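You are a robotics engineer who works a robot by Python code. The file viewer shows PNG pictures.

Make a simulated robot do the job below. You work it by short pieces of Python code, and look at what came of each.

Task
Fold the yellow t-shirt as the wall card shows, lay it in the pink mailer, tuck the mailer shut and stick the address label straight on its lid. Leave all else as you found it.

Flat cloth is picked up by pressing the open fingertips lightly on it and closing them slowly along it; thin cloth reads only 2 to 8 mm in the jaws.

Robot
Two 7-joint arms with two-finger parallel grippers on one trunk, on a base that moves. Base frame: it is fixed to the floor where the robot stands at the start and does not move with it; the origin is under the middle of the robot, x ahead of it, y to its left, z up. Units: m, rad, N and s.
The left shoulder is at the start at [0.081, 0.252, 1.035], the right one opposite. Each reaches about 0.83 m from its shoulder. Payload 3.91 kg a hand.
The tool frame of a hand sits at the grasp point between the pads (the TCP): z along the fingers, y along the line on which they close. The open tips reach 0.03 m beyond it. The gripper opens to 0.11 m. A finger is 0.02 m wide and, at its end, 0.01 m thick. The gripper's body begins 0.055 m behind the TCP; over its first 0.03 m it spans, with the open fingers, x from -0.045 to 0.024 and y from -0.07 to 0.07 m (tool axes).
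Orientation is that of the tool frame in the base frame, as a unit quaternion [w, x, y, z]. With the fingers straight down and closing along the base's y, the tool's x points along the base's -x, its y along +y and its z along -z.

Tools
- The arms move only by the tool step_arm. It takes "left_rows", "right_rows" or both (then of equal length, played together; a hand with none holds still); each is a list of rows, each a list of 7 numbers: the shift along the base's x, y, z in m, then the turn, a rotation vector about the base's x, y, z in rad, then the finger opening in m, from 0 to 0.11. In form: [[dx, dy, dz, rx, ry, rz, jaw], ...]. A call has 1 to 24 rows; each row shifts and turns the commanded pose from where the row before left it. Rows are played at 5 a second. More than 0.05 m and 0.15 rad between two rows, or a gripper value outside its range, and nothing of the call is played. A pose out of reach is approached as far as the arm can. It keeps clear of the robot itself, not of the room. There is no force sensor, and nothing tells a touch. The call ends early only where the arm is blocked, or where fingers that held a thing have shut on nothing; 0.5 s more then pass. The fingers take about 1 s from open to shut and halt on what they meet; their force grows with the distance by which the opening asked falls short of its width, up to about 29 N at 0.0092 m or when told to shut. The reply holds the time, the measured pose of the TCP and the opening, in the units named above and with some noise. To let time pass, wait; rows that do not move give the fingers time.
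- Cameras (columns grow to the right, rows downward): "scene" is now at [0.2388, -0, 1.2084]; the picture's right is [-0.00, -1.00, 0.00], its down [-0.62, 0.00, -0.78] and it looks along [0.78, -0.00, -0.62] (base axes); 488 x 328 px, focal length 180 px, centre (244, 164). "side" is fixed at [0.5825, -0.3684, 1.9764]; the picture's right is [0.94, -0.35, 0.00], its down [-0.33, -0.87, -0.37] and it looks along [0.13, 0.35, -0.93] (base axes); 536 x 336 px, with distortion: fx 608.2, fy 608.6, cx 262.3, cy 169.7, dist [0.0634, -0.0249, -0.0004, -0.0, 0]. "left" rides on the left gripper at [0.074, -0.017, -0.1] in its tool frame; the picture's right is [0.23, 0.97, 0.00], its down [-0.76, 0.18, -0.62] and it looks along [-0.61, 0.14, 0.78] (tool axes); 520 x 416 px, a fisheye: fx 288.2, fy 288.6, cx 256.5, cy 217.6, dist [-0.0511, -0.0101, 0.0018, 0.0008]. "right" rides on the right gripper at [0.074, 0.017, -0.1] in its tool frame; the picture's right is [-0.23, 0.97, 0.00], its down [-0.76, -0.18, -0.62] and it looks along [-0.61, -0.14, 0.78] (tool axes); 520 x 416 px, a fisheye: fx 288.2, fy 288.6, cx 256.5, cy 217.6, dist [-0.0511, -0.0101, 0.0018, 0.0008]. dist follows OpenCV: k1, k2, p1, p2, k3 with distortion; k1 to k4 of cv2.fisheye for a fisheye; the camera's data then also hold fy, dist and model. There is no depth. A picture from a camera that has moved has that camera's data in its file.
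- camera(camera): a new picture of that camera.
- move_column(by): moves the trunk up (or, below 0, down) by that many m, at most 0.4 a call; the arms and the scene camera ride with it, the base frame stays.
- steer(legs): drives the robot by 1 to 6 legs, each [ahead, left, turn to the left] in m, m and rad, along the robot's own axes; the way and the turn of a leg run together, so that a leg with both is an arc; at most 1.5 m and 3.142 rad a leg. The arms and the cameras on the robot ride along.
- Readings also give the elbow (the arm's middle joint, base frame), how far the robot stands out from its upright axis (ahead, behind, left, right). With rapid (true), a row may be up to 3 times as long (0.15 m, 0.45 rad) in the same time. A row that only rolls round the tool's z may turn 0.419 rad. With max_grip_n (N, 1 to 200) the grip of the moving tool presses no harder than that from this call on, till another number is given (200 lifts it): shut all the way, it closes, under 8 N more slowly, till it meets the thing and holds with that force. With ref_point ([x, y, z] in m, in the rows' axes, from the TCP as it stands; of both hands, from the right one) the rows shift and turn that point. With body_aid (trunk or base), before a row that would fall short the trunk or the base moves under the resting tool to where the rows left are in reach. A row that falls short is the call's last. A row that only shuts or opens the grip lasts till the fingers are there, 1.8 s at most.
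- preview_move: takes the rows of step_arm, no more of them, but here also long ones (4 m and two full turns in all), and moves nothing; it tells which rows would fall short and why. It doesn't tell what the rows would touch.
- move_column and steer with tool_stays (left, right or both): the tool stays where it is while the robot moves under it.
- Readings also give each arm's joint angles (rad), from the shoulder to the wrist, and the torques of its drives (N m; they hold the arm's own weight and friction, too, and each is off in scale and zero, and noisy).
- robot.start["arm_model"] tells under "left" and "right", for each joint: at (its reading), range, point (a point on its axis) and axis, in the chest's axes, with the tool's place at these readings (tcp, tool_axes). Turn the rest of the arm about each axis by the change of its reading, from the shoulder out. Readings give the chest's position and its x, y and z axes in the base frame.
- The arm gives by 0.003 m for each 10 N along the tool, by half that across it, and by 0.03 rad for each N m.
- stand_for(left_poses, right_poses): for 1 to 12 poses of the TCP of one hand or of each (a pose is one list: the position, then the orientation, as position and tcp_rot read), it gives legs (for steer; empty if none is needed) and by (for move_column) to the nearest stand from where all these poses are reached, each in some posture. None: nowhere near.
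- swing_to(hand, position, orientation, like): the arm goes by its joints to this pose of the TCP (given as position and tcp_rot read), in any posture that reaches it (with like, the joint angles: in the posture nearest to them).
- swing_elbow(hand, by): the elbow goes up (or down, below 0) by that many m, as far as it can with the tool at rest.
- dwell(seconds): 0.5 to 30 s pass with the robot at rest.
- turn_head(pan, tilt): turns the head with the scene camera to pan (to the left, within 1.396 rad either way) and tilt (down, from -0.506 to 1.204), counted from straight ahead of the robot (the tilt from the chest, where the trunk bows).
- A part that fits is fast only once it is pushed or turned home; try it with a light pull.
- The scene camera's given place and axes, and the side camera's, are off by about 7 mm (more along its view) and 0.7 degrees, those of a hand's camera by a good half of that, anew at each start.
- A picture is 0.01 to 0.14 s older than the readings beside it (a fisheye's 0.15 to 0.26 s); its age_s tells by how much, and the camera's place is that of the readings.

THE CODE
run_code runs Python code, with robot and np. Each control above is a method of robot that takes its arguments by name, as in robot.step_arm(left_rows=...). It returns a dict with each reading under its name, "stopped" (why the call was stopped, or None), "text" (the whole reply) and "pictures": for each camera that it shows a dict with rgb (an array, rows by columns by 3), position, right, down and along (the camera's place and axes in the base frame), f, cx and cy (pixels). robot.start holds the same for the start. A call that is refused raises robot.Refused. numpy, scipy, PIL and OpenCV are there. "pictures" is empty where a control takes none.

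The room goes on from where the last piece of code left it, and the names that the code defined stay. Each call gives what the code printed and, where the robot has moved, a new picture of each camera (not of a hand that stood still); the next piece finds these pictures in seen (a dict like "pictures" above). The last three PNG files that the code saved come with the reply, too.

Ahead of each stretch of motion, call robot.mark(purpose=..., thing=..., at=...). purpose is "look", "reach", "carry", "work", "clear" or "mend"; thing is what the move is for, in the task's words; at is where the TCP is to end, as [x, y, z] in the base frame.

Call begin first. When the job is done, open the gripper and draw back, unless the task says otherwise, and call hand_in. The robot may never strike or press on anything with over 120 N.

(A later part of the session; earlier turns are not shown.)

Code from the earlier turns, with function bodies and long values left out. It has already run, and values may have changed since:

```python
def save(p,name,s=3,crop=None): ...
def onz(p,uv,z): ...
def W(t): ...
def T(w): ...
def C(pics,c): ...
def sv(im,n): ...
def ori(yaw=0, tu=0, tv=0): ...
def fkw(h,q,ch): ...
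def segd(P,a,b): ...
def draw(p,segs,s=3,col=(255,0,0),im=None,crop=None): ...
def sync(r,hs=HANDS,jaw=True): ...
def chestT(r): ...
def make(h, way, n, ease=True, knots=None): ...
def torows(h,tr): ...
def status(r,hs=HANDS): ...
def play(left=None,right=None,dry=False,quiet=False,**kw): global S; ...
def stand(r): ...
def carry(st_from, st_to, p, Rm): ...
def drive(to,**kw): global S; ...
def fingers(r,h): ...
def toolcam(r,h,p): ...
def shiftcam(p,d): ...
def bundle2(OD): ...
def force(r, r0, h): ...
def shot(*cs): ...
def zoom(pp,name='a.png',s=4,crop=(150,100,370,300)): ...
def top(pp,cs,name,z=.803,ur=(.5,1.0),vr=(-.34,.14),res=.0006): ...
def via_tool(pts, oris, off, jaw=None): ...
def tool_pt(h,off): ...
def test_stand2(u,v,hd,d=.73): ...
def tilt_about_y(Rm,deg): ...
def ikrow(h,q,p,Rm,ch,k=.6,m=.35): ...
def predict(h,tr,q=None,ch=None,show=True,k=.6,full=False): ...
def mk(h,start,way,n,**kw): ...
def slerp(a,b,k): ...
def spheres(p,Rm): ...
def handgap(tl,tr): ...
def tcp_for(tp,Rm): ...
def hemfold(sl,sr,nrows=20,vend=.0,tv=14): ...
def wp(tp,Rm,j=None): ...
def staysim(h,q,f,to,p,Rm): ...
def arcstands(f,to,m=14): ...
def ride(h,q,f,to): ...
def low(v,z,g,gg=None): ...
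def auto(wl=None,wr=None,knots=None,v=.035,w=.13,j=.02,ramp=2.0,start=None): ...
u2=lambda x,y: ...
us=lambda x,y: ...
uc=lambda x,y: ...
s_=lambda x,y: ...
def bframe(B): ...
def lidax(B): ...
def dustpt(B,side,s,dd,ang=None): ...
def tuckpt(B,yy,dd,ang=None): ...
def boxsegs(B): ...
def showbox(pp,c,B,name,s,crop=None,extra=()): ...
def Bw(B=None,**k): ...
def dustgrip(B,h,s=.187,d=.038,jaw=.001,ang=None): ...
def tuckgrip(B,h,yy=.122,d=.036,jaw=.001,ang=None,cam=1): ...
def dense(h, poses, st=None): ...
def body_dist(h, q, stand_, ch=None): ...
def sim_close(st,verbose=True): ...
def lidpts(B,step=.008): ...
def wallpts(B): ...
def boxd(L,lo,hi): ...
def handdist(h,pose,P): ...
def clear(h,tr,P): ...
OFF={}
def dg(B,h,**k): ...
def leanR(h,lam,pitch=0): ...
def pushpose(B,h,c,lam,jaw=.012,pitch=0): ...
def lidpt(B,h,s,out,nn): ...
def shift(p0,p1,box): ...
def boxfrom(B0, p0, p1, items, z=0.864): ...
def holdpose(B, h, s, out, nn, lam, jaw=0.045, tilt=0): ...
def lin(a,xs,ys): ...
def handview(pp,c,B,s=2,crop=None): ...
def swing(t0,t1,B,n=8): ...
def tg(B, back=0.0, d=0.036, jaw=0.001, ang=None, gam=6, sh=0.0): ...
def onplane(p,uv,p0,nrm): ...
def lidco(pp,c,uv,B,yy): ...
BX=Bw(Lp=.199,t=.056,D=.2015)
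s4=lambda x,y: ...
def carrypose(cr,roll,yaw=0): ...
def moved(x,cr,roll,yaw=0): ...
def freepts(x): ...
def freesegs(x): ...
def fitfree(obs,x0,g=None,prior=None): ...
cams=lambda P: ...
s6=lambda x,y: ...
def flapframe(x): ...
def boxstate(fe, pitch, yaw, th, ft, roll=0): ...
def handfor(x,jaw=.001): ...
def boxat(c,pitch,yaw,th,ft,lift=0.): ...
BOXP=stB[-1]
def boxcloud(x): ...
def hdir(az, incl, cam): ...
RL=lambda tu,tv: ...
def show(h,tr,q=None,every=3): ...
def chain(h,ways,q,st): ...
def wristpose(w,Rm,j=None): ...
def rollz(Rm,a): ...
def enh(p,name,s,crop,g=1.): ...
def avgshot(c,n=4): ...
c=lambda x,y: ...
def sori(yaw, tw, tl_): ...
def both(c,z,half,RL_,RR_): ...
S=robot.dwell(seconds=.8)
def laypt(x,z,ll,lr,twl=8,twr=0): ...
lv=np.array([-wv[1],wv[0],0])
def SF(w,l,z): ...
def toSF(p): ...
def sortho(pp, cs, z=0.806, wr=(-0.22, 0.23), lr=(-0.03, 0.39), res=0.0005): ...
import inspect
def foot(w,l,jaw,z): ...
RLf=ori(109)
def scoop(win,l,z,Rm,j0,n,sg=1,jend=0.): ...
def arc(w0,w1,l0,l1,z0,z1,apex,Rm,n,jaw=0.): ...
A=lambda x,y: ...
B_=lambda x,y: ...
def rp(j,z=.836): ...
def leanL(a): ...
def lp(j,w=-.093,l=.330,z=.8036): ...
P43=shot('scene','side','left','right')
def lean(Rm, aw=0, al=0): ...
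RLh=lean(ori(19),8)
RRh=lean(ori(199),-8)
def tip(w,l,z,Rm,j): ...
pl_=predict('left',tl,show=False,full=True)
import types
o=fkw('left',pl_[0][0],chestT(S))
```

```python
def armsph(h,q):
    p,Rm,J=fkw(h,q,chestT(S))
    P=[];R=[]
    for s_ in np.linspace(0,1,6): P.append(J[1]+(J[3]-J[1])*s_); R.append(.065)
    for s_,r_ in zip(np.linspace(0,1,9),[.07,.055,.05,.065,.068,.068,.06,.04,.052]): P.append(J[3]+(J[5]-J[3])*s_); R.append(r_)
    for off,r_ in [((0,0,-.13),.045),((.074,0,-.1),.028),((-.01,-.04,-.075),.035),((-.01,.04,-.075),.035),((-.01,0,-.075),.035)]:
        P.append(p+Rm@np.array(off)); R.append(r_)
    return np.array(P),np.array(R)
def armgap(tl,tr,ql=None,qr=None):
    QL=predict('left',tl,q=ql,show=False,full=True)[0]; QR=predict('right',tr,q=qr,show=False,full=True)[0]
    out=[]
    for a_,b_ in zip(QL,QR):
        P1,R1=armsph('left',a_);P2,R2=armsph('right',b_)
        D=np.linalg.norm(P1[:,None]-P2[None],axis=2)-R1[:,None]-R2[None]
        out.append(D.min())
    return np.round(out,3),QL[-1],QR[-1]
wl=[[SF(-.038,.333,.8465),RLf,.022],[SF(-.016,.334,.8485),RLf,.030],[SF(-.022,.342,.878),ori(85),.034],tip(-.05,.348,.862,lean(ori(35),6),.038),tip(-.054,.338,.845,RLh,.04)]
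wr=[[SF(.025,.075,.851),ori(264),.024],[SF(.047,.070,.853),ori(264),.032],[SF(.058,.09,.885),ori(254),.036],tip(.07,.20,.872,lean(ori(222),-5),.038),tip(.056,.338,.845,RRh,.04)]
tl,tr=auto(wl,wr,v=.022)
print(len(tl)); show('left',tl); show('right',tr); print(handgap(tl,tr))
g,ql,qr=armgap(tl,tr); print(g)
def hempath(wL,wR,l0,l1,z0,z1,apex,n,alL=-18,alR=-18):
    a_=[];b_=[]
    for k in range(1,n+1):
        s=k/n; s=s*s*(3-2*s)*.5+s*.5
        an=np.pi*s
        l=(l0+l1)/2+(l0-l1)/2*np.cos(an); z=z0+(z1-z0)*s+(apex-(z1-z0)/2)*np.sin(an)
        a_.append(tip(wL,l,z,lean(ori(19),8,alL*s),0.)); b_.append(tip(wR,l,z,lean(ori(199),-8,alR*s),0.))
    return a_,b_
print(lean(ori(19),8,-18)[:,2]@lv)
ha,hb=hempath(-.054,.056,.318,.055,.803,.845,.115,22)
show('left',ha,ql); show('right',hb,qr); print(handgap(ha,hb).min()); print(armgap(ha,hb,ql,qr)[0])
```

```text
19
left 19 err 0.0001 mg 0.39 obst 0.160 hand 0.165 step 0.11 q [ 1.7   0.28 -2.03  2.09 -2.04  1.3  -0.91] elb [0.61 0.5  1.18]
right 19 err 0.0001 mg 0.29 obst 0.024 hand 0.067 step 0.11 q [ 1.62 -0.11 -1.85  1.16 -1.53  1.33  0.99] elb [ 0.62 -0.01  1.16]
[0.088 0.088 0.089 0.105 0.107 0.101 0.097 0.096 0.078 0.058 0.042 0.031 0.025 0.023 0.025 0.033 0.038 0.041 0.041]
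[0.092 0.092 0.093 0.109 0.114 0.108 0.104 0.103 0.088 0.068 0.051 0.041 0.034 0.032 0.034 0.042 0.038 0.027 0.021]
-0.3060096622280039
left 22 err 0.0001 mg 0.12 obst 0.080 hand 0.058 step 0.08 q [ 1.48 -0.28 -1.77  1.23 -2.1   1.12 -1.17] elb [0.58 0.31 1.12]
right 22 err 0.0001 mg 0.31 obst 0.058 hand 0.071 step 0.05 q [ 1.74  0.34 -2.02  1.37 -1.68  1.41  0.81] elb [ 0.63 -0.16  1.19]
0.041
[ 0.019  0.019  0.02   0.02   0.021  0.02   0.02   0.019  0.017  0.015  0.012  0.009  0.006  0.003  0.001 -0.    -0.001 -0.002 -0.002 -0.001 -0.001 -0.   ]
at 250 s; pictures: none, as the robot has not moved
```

```python
def hempath(wL,wR,l0,l1,z0,z1,apex,n,alL=-18,alR=0,awL=(8,8),awR=(-8,-8)):
    a_=[];b_=[]
    for k in range(1,n+1):
        s=k/n; s=s*s*(3-2*s)*.5+s*.5
        an=np.pi*s
        l=(l0+l1)/2+(l0-l1)/2*np.cos(an); z=z0+(z1-z0)*s+(apex-(z1-z0)/2)*np.sin(an)
        a_.append(tip(wL,l,z,lean(ori(19),awL[0]+(awL[1]-awL[0])*s,alL*s),0.)); b_.append(tip(wR,l,z,lean(ori(199),awR[0]+(awR[1]-awR[0])*s,alR*s),0.))
    return a_,b_
for alL,alR,awL,awR in [(-18,0,(8,8),(-8,-8)),(-24,0,(8,10),(-8,-8)),(-24,-8,(8,10),(-8,-8)),(-18,-8,(8,12),(-8,-10))]:
    ha,hb=hempath(-.054,.056,.318,.055,.803,.845,.115,22,alL,alR,awL,awR)
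    print(alL,alR,awL,awR)
    show('left',ha,ql); show('right',hb,qr); print(handgap(ha,hb).min(), armgap(ha,hb,ql,qr)[0].min())
```

```text
-18 0 (8, 8) (-8, -8)
left 22 err 0.0001 mg 0.12 obst 0.080 hand 0.058 step 0.08 q [ 1.48 -0.28 -1.77  1.23 -2.1   1.12 -1.17] elb [0.58 0.31 1.12]
right 22 err 0.0001 mg 0.32 obst 0.018 hand 0.064 step 0.05 q [ 1.68  0.49 -1.87  1.35 -1.54  1.3   0.57] elb [ 0.61 -0.21  1.18]
0.041 0.02
-24 0 (8, 10) (-8, -8)
left 22 err 0.0001 mg 0.17 obst 0.092 hand 0.060 step 0.07 q [ 1.47 -0.22 -1.8   1.33 -2.23  1.05 -1.05] elb [0.59 0.33 1.12]
right 22 err 0.0001 mg 0.32 obst 0.018 hand 0.064 step 0.05 q [ 1.68  0.49 -1.87  1.35 -1.54  1.3   0.57] elb [ 0.61 -0.21  1.18]
0.041 0.02
-24 -8 (8, 10) (-8, -8)
left 22 err 0.0001 mg 0.17 obst 0.092 hand 0.060 step 0.07 q [ 1.47 -0.22 -1.8   1.33 -2.23  1.05 -1.05] elb [0.59 0.33 1.12]
right 22 err 0.0001 mg 0.31 obst 0.037 hand 0.067 step 0.05 q [ 1.71  0.43 -1.94  1.37 -1.61  1.34  0.68] elb [ 0.62 -0.19  1.19]
0.041 0.02
-18 -8 (8, 12) (-8, -10)
left 22 err 0.0001 mg 0.10 obst 0.080 hand 0.059 step 0.08 q [ 1.47 -0.29 -1.79  1.25 -2.18  1.16 -1.1 ] elb [0.58 0.31 1.12]
right 22 err 0.0001 mg 0.31 obst 0.037 hand 0.067 step 0.05 q [ 1.71  0.41 -1.94  1.33 -1.58  1.37  0.66] elb [ 0.62 -0.18  1.19]
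0.041 0.019
at 250 s; pictures: none, as the robot has not moved
```

```python
robot.mark(purpose='reach',thing='yellow t-shirt',at=[float(x) for x in W(SF(-.054,.33,.835))])
tl,tr=auto(wl,wr,v=.02)
r=play(tl,tr)
P46=shot('scene','side','left','right')
sv(np.hstack([sortho(P46,['side','scene'])]),'a.png')
sv(np.hstack([sortho(P46,['left','right'],z=.806)]),'b.png')
```

```text
left [0.5797 0.2229 0.8749] off [ 1.2 -1.4  0.2] rot [-0.   0.1 -0.4] gap 0.0405 q [ 1.71  0.27 -2.03  2.08 -2.04  1.29 -0.92] tau [13.51, -0.38, 6.79, 0.46, 0.0, -0.2, -0.09] elb [0.61 0.49 1.18]
right [0.6903 0.2619 0.8743] off [-0.2 -0.9 -0.4] rot [ 0.1  0.1 -0. ] gap 0.0391 q [ 1.63 -0.11 -1.86  1.17 -1.52  1.33  0.99] tau [24.33, 1.61, 3.37, 0.03, -0.09, -0.01, 0.09] elb [ 0.62 -0.01  1.16]
at 254 s; pictures: scene, right, left, side, a.png, b.png
```

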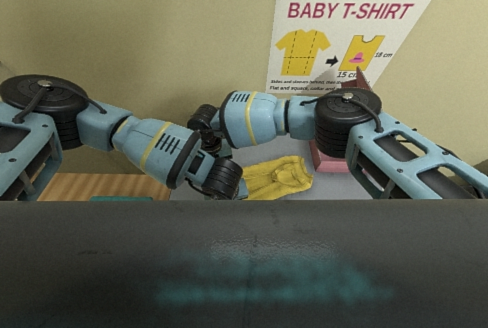

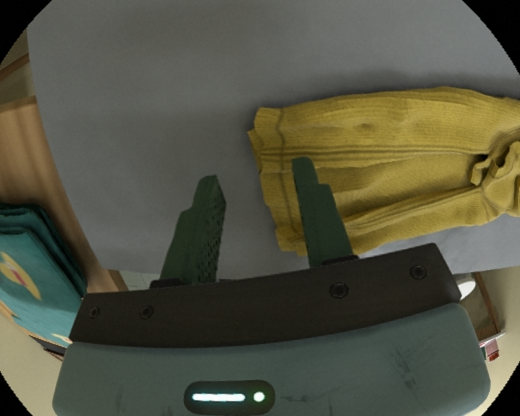

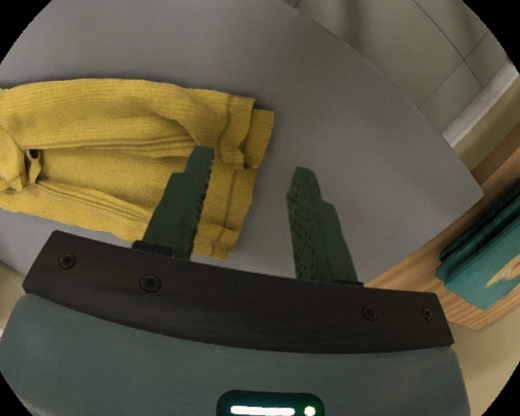

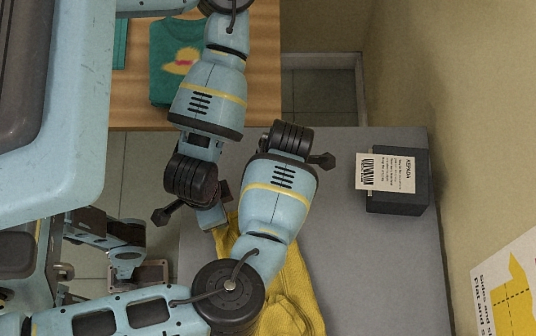

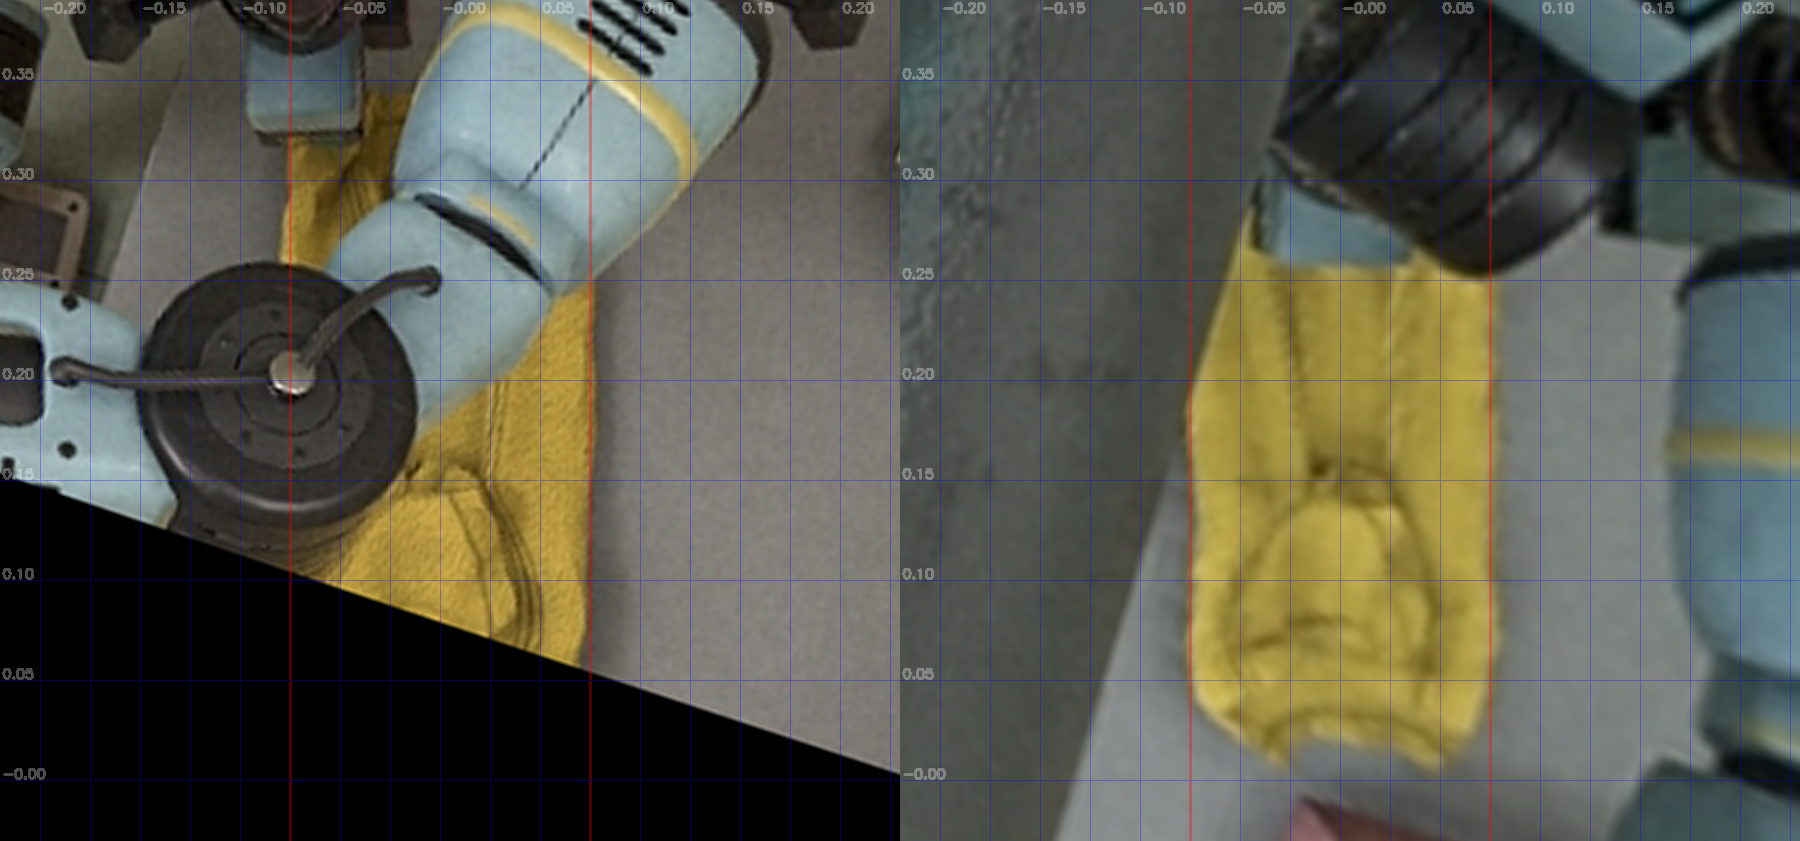

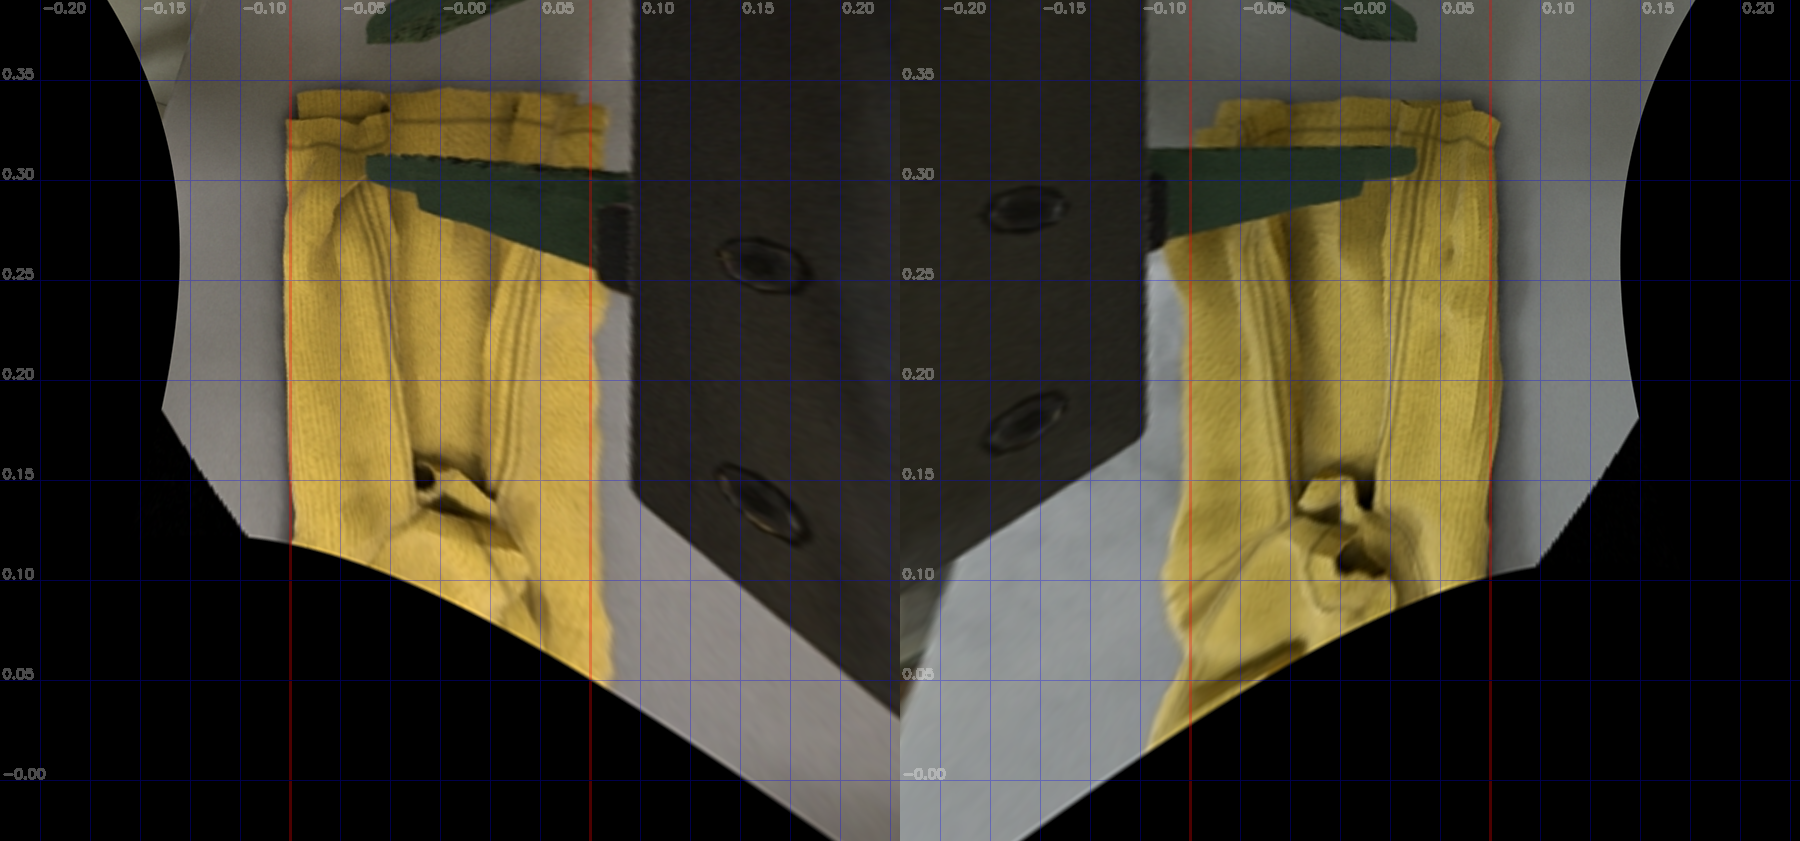

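```python
def hl(j): return tip(-.054,.312+max(j,.007)/2,.8038,RLh,j)
def hr(j): return tip(.055,.311+max(j,.007)/2,.8027,RRh,j)
tl,tr=auto([hl(.04)],[hr(.04)],v=.014)
for k in range(1,9):
    tl.append(hl(.04*(1-k/8))); tr.append(hr(.04*(1-k/8)))
tl+=[tl[-1]]; tr+=[tr[-1]]
print(handgap(tl,tr).min(),armgap(tl,tr)[0].min())
r=play(tl,tr)
P47=shot('left','right')
save(P47['right'],'b.png',s=2)
save(P47['left'],'c.png',s=2)
```

```text
0.04 0.017
left [0.5863 0.2021 0.8354] off [ 0.4 -0.9  1.9] rot [-0.1 -0.2 -0.3] gap 0.0067 q [ 1.63  0.2  -2.06  1.95 -2.09  1.25 -0.93] tau [13.07, -1.45, 5.55, 0.39, 0.08, -0.42, -0.02] elb [0.61 0.47 1.15]
right [0.6967 0.2402 0.8321] off [-0.5 -0.1 -0.3] rot [-0.   0.   0.1] gap 0.0041 q [ 1.56 -0.08 -1.9   1.13 -1.56  1.27  0.93] tau [22.6, 1.57, 2.75, -0.2, -0.19, -0.05, 0.09] elb [ 0.62 -0.02  1.14]
at 262 s; pictures: scene, right, left, side, b.png, c.png
```

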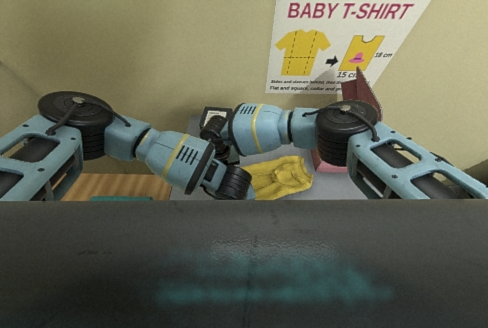

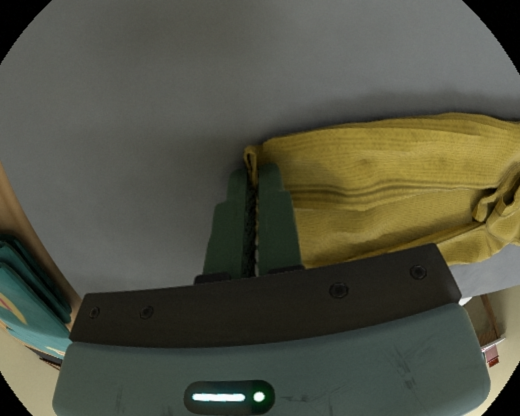

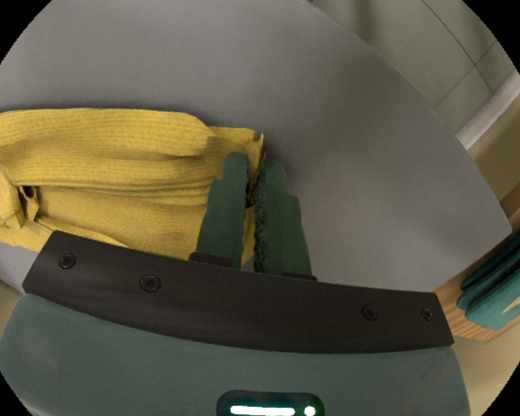

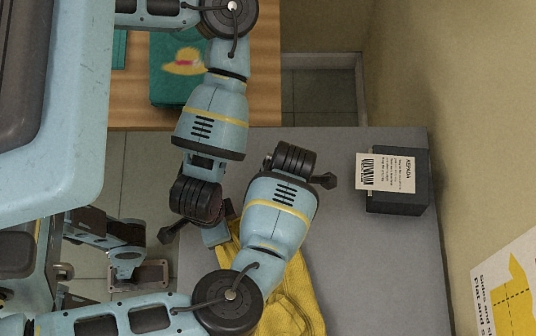

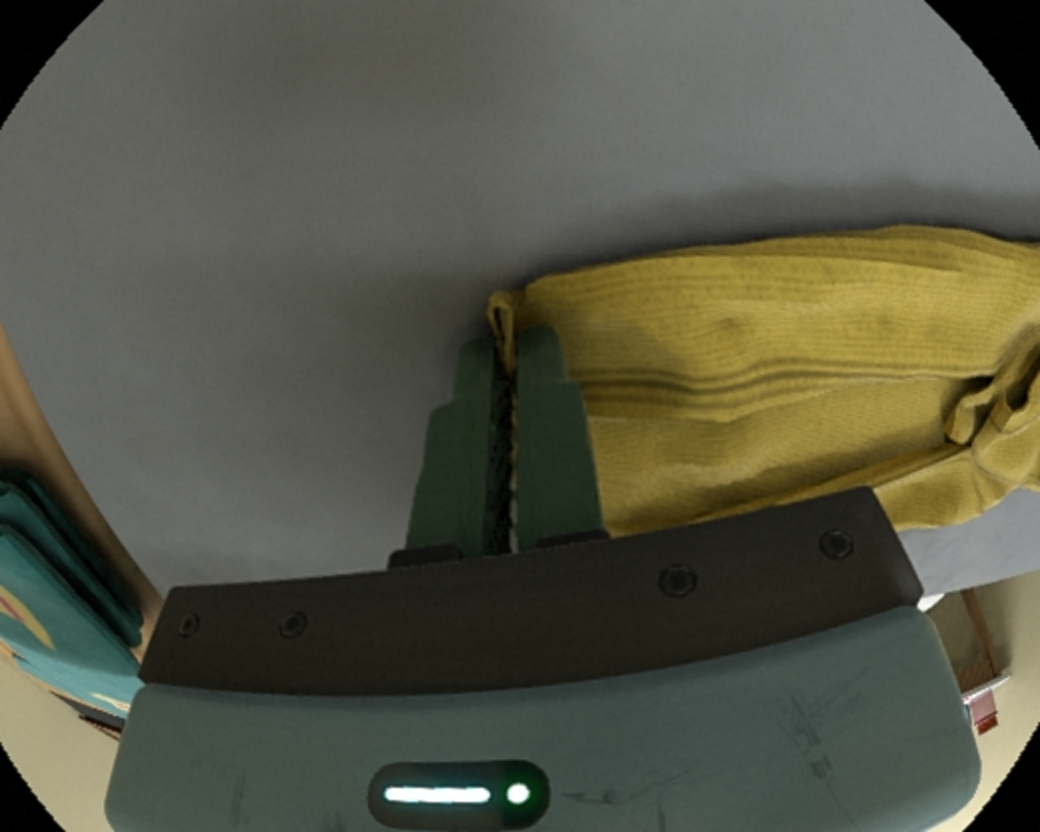

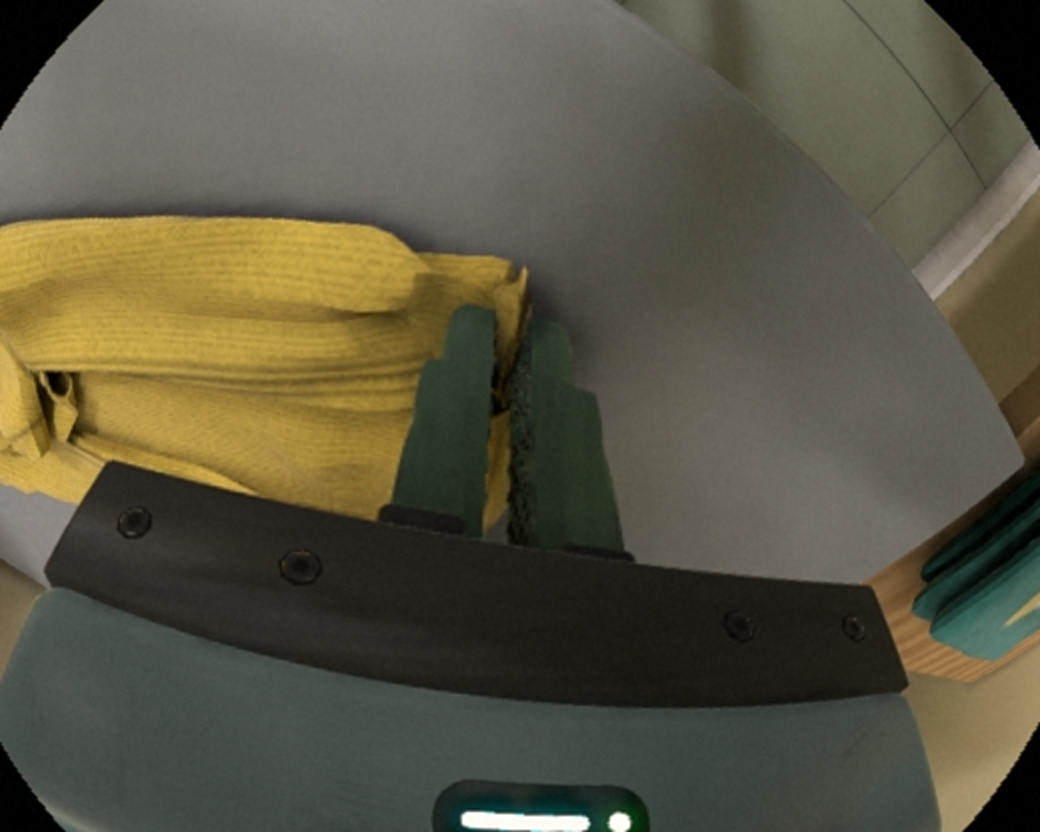

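```python
ha,hb=hempath(-.054,.055,.315,.064,.8035,.840,.112,22,-24,-8,(8,10),(-8,-8))
show('left',ha); show('right',hb); print(handgap(ha,hb).min(), armgap(ha,hb)[0].min())
robot.mark(purpose='work',thing='yellow t-shirt',at=[float(x) for x in W(ha[-1][0])])
r=play(ha,hb)
P48=shot('scene','side','left','right')
sv(np.hstack([sortho(P48,['side','scene'],z=.812)]),'a.png')
sv(np.hstack([sortho(P48,['left','right'],z=.812)]),'b.png')
```

```text
left 22 err 0.0000 mg 0.20 obst 0.094 hand 0.069 step 0.07 q [ 1.48 -0.2  -1.82  1.37 -2.24  1.04 -1.02] elb [0.59 0.34 1.12]
right 22 err 0.0001 mg 0.32 obst 0.040 hand 0.075 step 0.05 q [ 1.71  0.41 -1.95  1.37 -1.61  1.33  0.7 ] elb [ 0.62 -0.18  1.19]
0.04 0.019
left [ 0.6637 -0.0252  0.8667] off [ 0.8 -1.4 -0.3] rot [-0.1 -0.  -0.2] gap 0.0057 q [ 1.54 -0.22 -1.89  1.36 -2.18  0.98 -0.98] tau [14.7, -3.47, 7.43, -0.12, -0.03, -0.51, -0.11] elb [0.59 0.33 1.14]
right [0.7776 0.0058 0.8687] off [ 0.2 -1.5 -0.7] rot [ 0.4 -0.   0.1] gap 0.0041 q [ 1.7   0.42 -1.94  1.37 -1.61  1.33  0.7 ] tau [25.48, 2.37, 3.55, -0.73, -0.17, -0.05, 0.05] elb [ 0.62 -0.18  1.18]
at 267 s; pictures: scene, right, left, side, a.png, b.png
```

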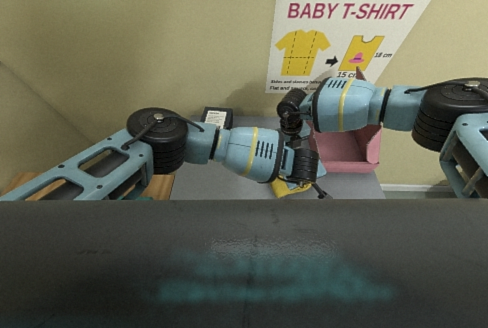

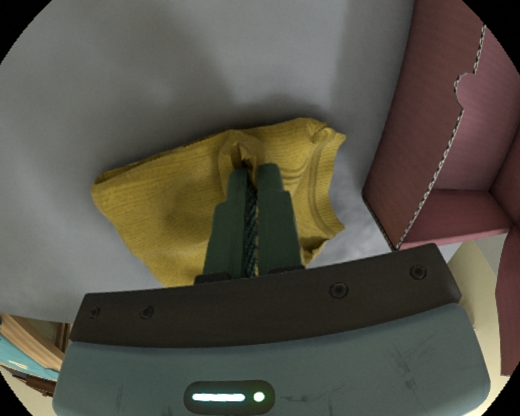

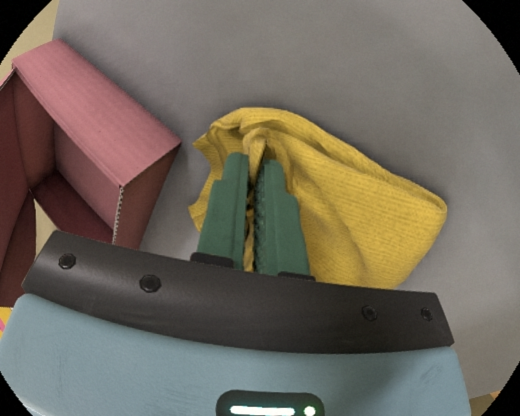

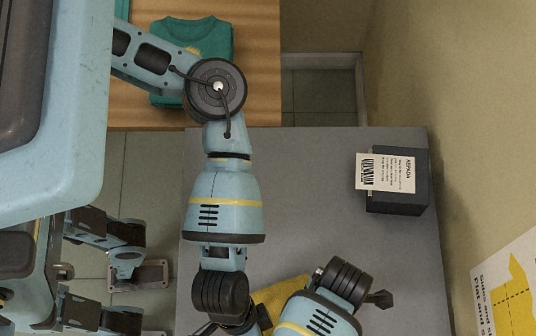

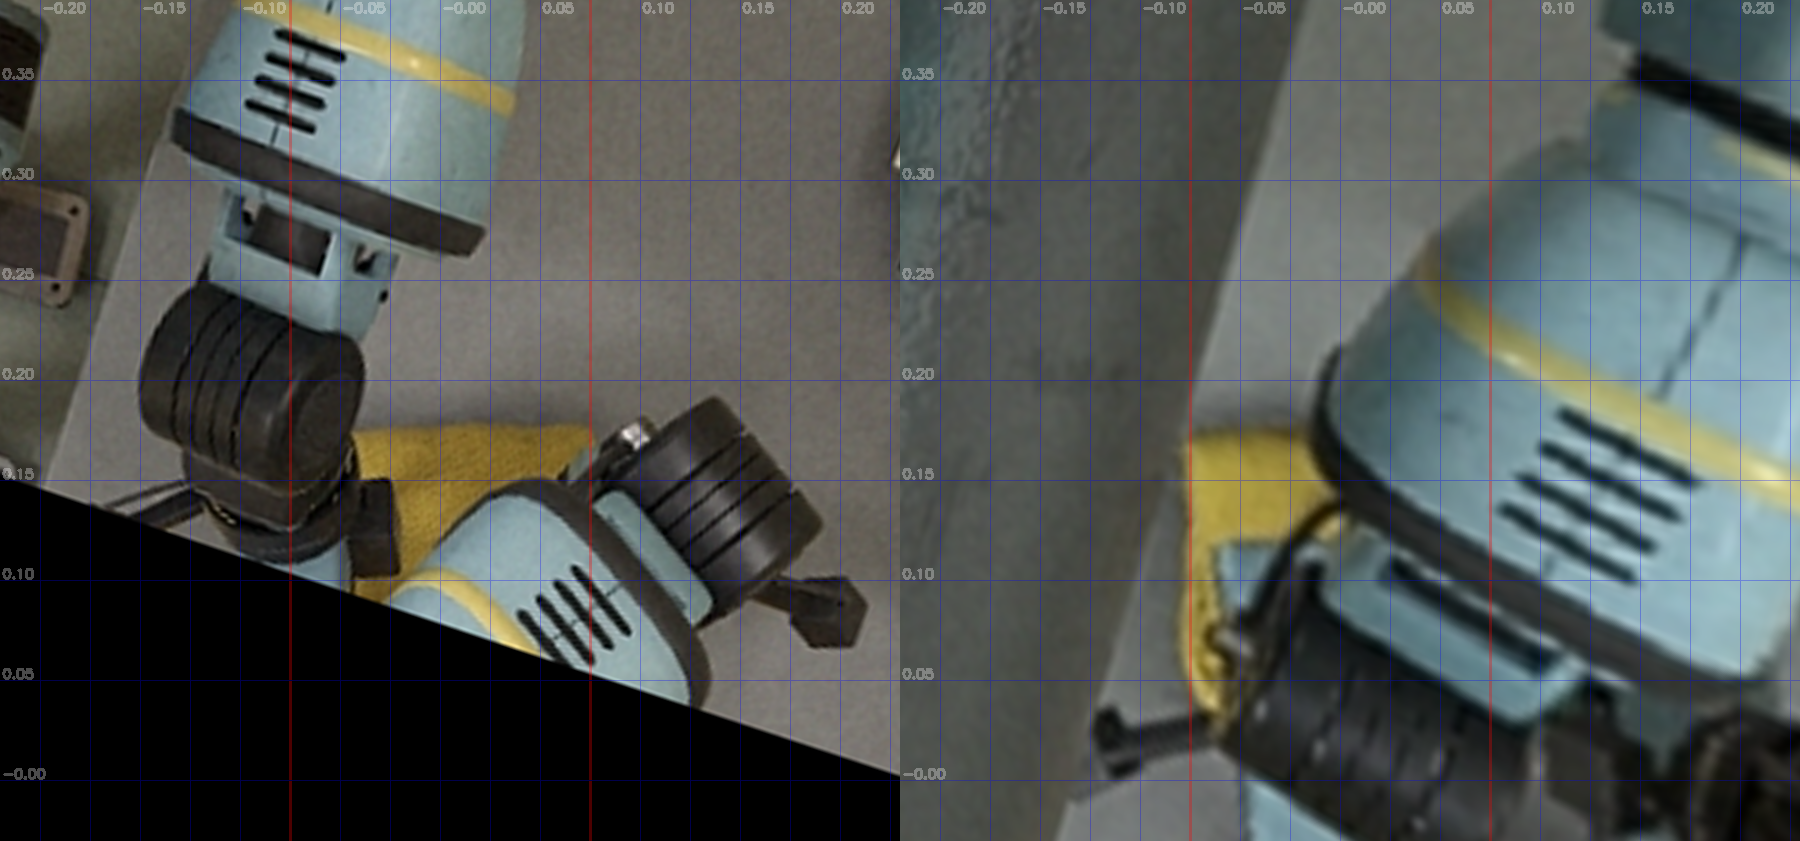

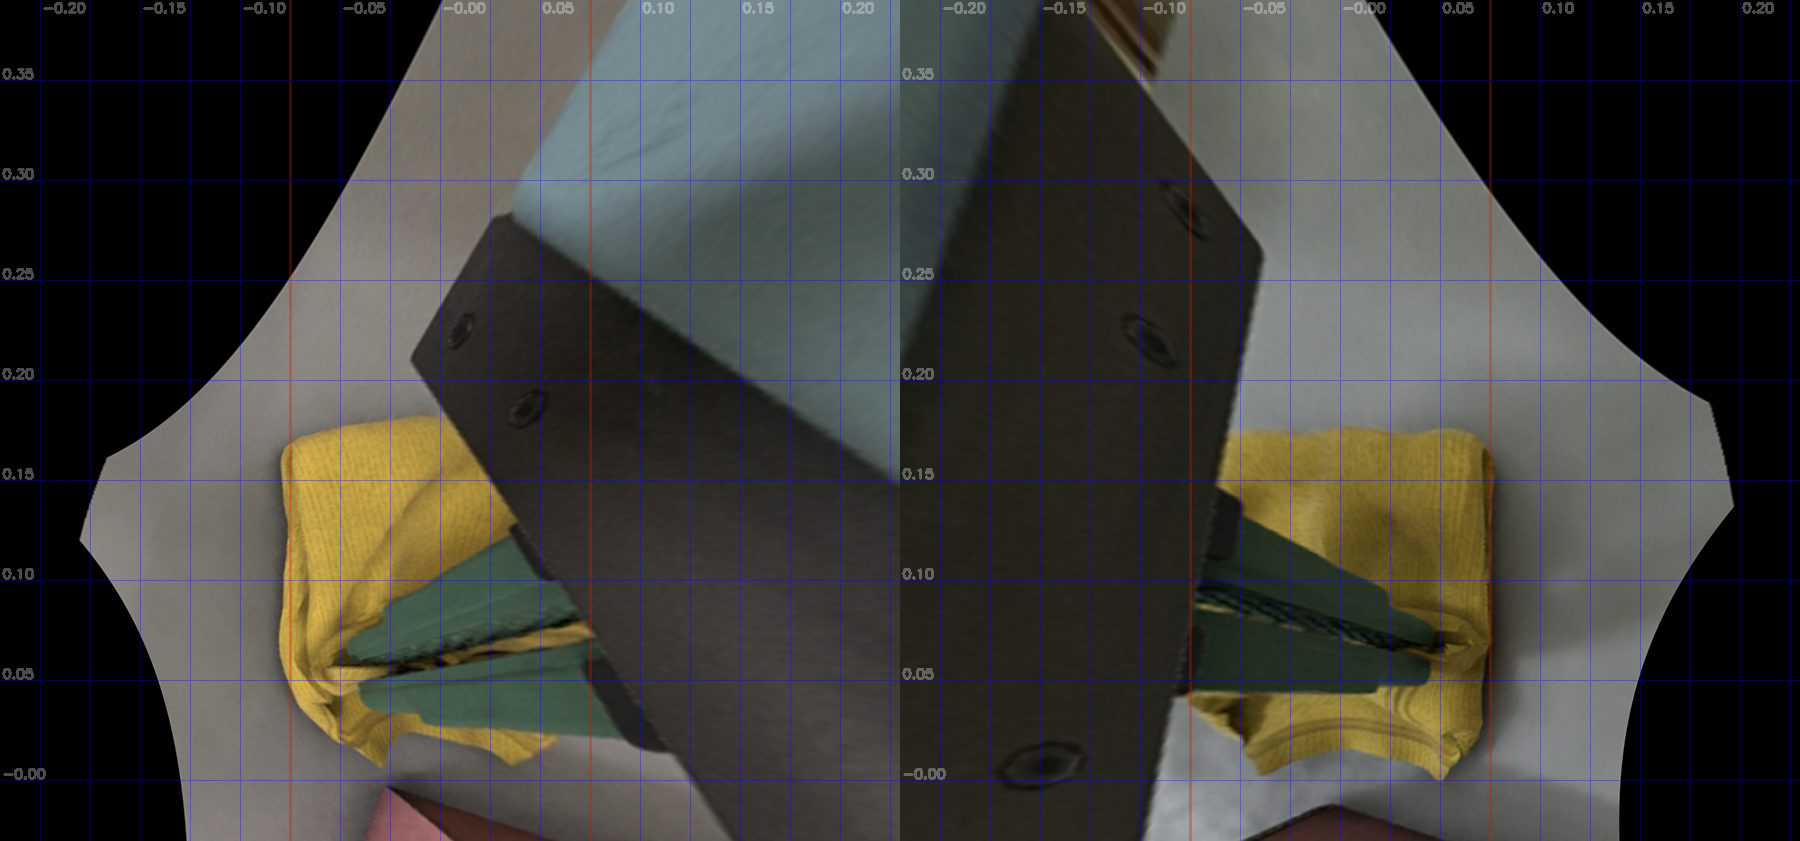

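```python
print(BOXP, BX)
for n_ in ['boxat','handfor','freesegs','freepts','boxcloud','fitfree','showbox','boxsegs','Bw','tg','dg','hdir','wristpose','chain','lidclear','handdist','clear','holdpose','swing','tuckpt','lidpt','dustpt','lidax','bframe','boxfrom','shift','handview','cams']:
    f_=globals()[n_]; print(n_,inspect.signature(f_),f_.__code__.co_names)
sg=freesegs(BOXP)
print(np.round(sg[0],3))
```

```text
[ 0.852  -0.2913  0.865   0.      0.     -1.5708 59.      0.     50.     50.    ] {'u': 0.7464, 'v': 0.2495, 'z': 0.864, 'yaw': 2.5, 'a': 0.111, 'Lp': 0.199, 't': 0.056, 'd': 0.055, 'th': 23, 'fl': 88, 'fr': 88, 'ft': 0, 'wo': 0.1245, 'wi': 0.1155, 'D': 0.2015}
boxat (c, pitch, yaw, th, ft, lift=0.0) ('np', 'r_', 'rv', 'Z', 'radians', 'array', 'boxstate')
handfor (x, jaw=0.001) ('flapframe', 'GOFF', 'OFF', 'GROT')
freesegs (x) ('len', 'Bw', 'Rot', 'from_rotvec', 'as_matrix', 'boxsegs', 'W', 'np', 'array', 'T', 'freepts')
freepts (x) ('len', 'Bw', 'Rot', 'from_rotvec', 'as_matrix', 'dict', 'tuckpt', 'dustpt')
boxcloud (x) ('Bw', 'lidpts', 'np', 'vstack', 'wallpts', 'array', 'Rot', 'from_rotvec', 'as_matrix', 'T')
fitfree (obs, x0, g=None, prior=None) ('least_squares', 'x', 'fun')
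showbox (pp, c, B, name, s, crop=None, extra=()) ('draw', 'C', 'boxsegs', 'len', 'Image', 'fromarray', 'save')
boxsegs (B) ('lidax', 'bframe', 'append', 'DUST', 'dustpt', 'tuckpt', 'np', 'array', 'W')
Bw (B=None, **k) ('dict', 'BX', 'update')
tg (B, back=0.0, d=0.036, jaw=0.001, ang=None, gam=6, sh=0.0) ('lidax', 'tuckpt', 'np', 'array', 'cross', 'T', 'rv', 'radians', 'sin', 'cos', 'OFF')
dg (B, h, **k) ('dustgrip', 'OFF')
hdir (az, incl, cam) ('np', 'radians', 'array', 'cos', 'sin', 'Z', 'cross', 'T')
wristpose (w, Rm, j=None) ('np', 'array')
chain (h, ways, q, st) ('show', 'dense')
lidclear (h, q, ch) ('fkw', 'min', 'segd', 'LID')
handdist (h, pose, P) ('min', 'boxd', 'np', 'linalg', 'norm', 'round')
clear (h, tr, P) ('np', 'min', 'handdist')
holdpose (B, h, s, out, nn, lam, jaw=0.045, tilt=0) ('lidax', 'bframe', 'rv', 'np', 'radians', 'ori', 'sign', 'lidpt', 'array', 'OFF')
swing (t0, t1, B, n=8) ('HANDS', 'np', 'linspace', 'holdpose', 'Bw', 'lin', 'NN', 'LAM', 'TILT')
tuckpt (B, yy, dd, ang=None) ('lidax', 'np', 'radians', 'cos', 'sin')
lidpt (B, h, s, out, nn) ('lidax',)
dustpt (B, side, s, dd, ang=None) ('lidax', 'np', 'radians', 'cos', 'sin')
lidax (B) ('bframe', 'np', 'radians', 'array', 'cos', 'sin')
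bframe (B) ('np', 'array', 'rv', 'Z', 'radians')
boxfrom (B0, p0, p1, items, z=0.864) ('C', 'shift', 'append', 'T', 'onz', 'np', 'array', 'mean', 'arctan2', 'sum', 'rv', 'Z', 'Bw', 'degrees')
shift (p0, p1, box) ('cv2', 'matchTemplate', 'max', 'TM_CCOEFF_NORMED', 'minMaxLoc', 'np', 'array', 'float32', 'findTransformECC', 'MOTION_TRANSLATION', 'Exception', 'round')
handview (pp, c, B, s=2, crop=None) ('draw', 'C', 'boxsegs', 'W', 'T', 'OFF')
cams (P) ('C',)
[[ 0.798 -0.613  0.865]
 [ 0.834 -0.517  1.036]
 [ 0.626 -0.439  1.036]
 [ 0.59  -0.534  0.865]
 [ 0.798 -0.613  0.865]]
at 267 s; pictures: none, as the robot has not moved
```

```python
for c_,nm,pp in (('right','a.png',P48),('left','b.png',P48)):
    sv(draw(C(pp)[c_] if False else pp[c_],freesegs(BOXP),s=2),nm)
sv(draw(P43['scene'],freesegs(BOXP),s=7,crop=(280,50,420,190)),'c.png')
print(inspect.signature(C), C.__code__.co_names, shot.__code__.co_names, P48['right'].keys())
```

```text
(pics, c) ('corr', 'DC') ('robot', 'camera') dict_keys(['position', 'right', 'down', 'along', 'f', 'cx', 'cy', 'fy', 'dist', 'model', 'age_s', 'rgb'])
at 267 s; pictures: a.png, b.png, c.png
```

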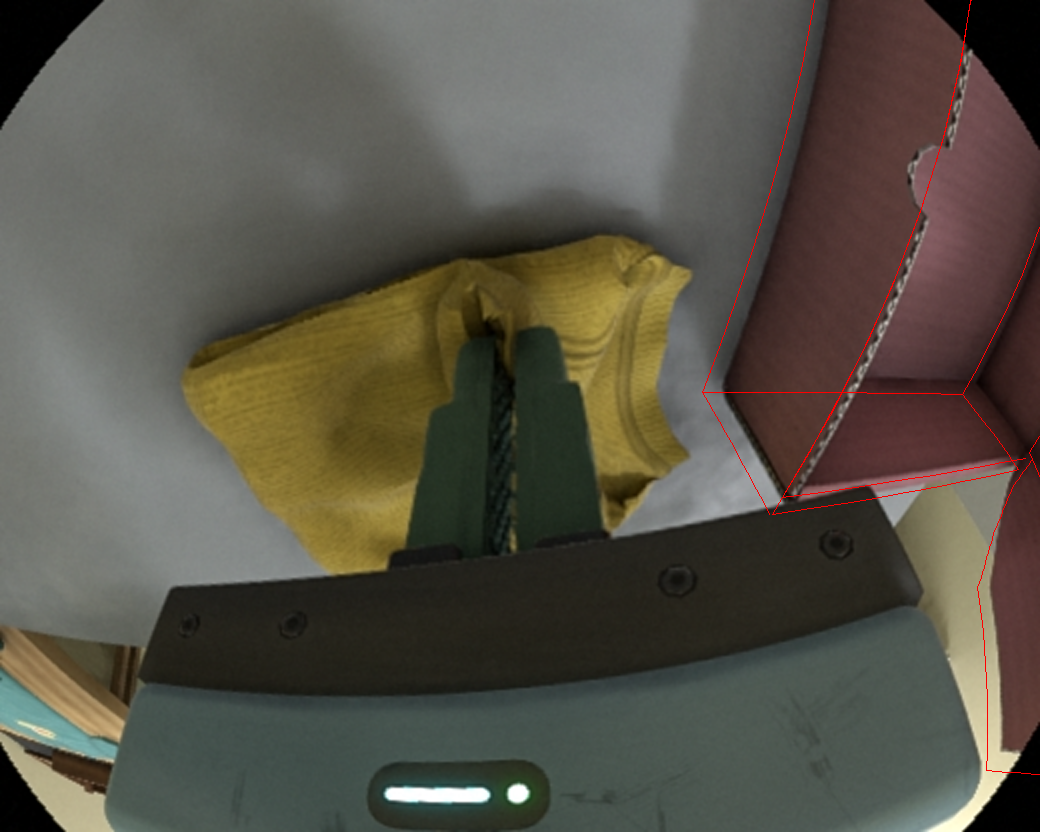

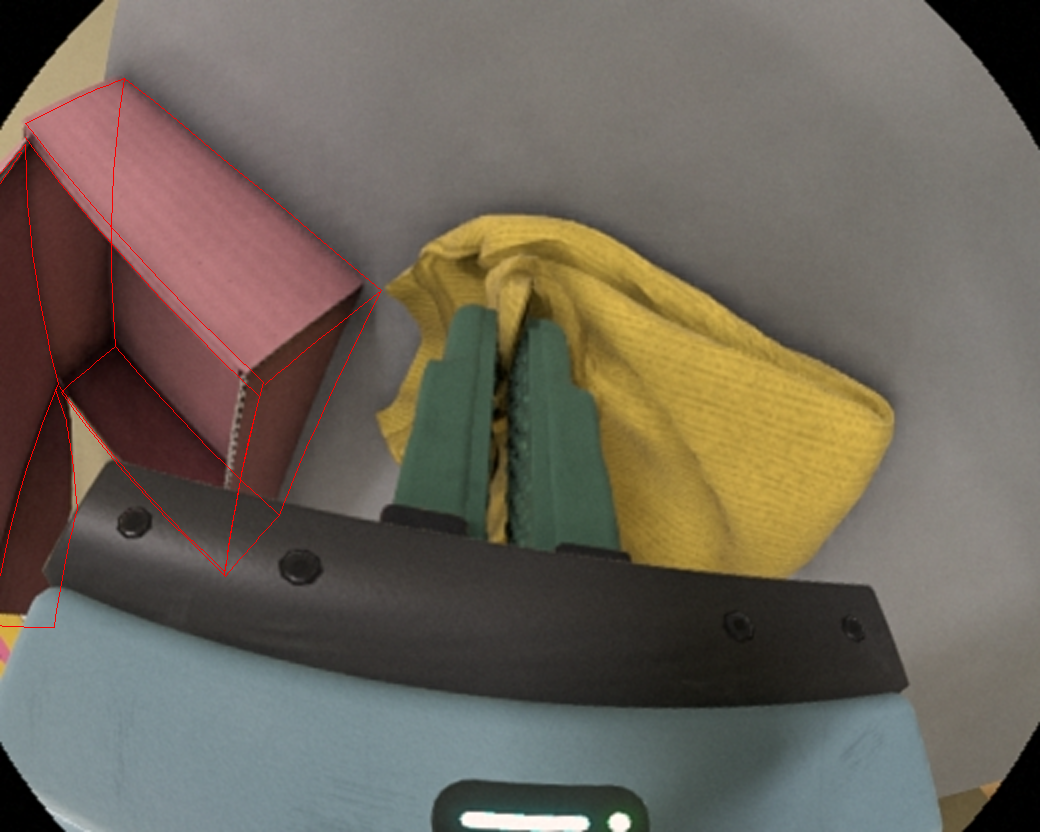

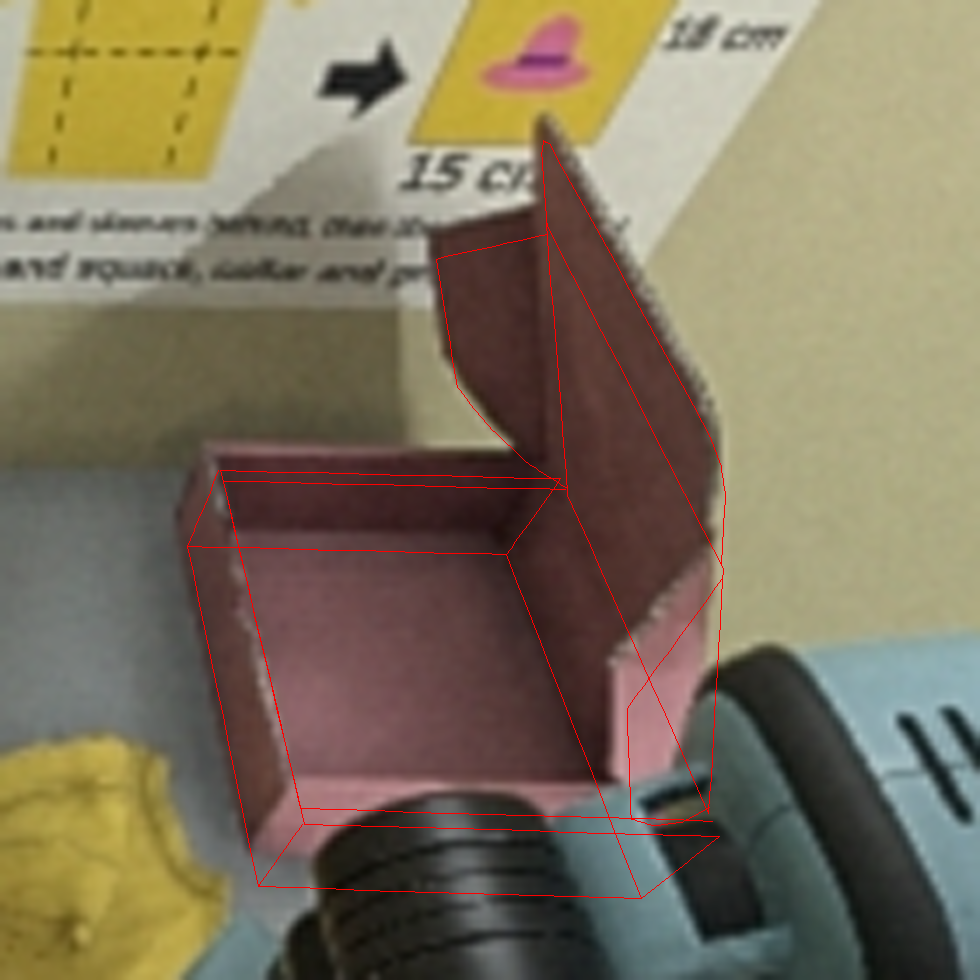

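```python
Lc,Rc,Sc=C(P48,'left'),C(P48,'right'),C(P43,'scene')
for nm,cam,uv,z in [('L bottom corner',Lc,(362/2,287/2),.80),('L top corner',Lc,(240/2,370/2),.864),('L back bottom',Lc,(123/2,78/2),.80),('L back top',Lc,(24/2,122/2),.864),
                    ('R bottom corner',Rc,(724/2,385/2),.80),('R top front',Rc,(785/2,500/2),.864),('R top front far',Rc,(970/2,52/2),.864),('R notch',Rc,(935/2,180/2),.864),
                    ('S far top',Sc,(280+205/7,50+442/7),.864),('S near top',Sc,(280+290/7,50+790/7),.864),('S near bottom',Sc,(280+250/7,50+850/7),.80)]:
    print(nm,T(onz(cam,np.array(uv)-.25,z)).round(4))
print(OFF)
sv(draw(Sc,freesegs(BOXP),s=7,crop=(280,50,420,190)),'c.png')
```

```text
L bottom corner [ 0.7338 -0.0924  0.8   ]
L top corner [ 0.732  -0.0949  0.864 ]
L back bottom [ 0.7314 -0.2889  0.8   ]
L back top [ 0.7307 -0.2893  0.864 ]
R bottom corner [ 0.7345 -0.0992  0.8   ]
R top front [ 0.736  -0.0945  0.864 ]
R top front far [ 0.8957 -0.0964  0.864 ]
R notch [ 0.8548 -0.0945  0.864 ]
S far top [ 0.9779 -0.0896  0.864 ]
S near top [ 0.7296 -0.093   0.864 ]
S near bottom [ 0.7316 -0.0952  0.8   ]
{'left': array([-0.0018,  0.0003,  0.    ]), 'right': array([ 0.003 , -0.0045,  0.    ])}
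at 267 s; pictures: c.png
```

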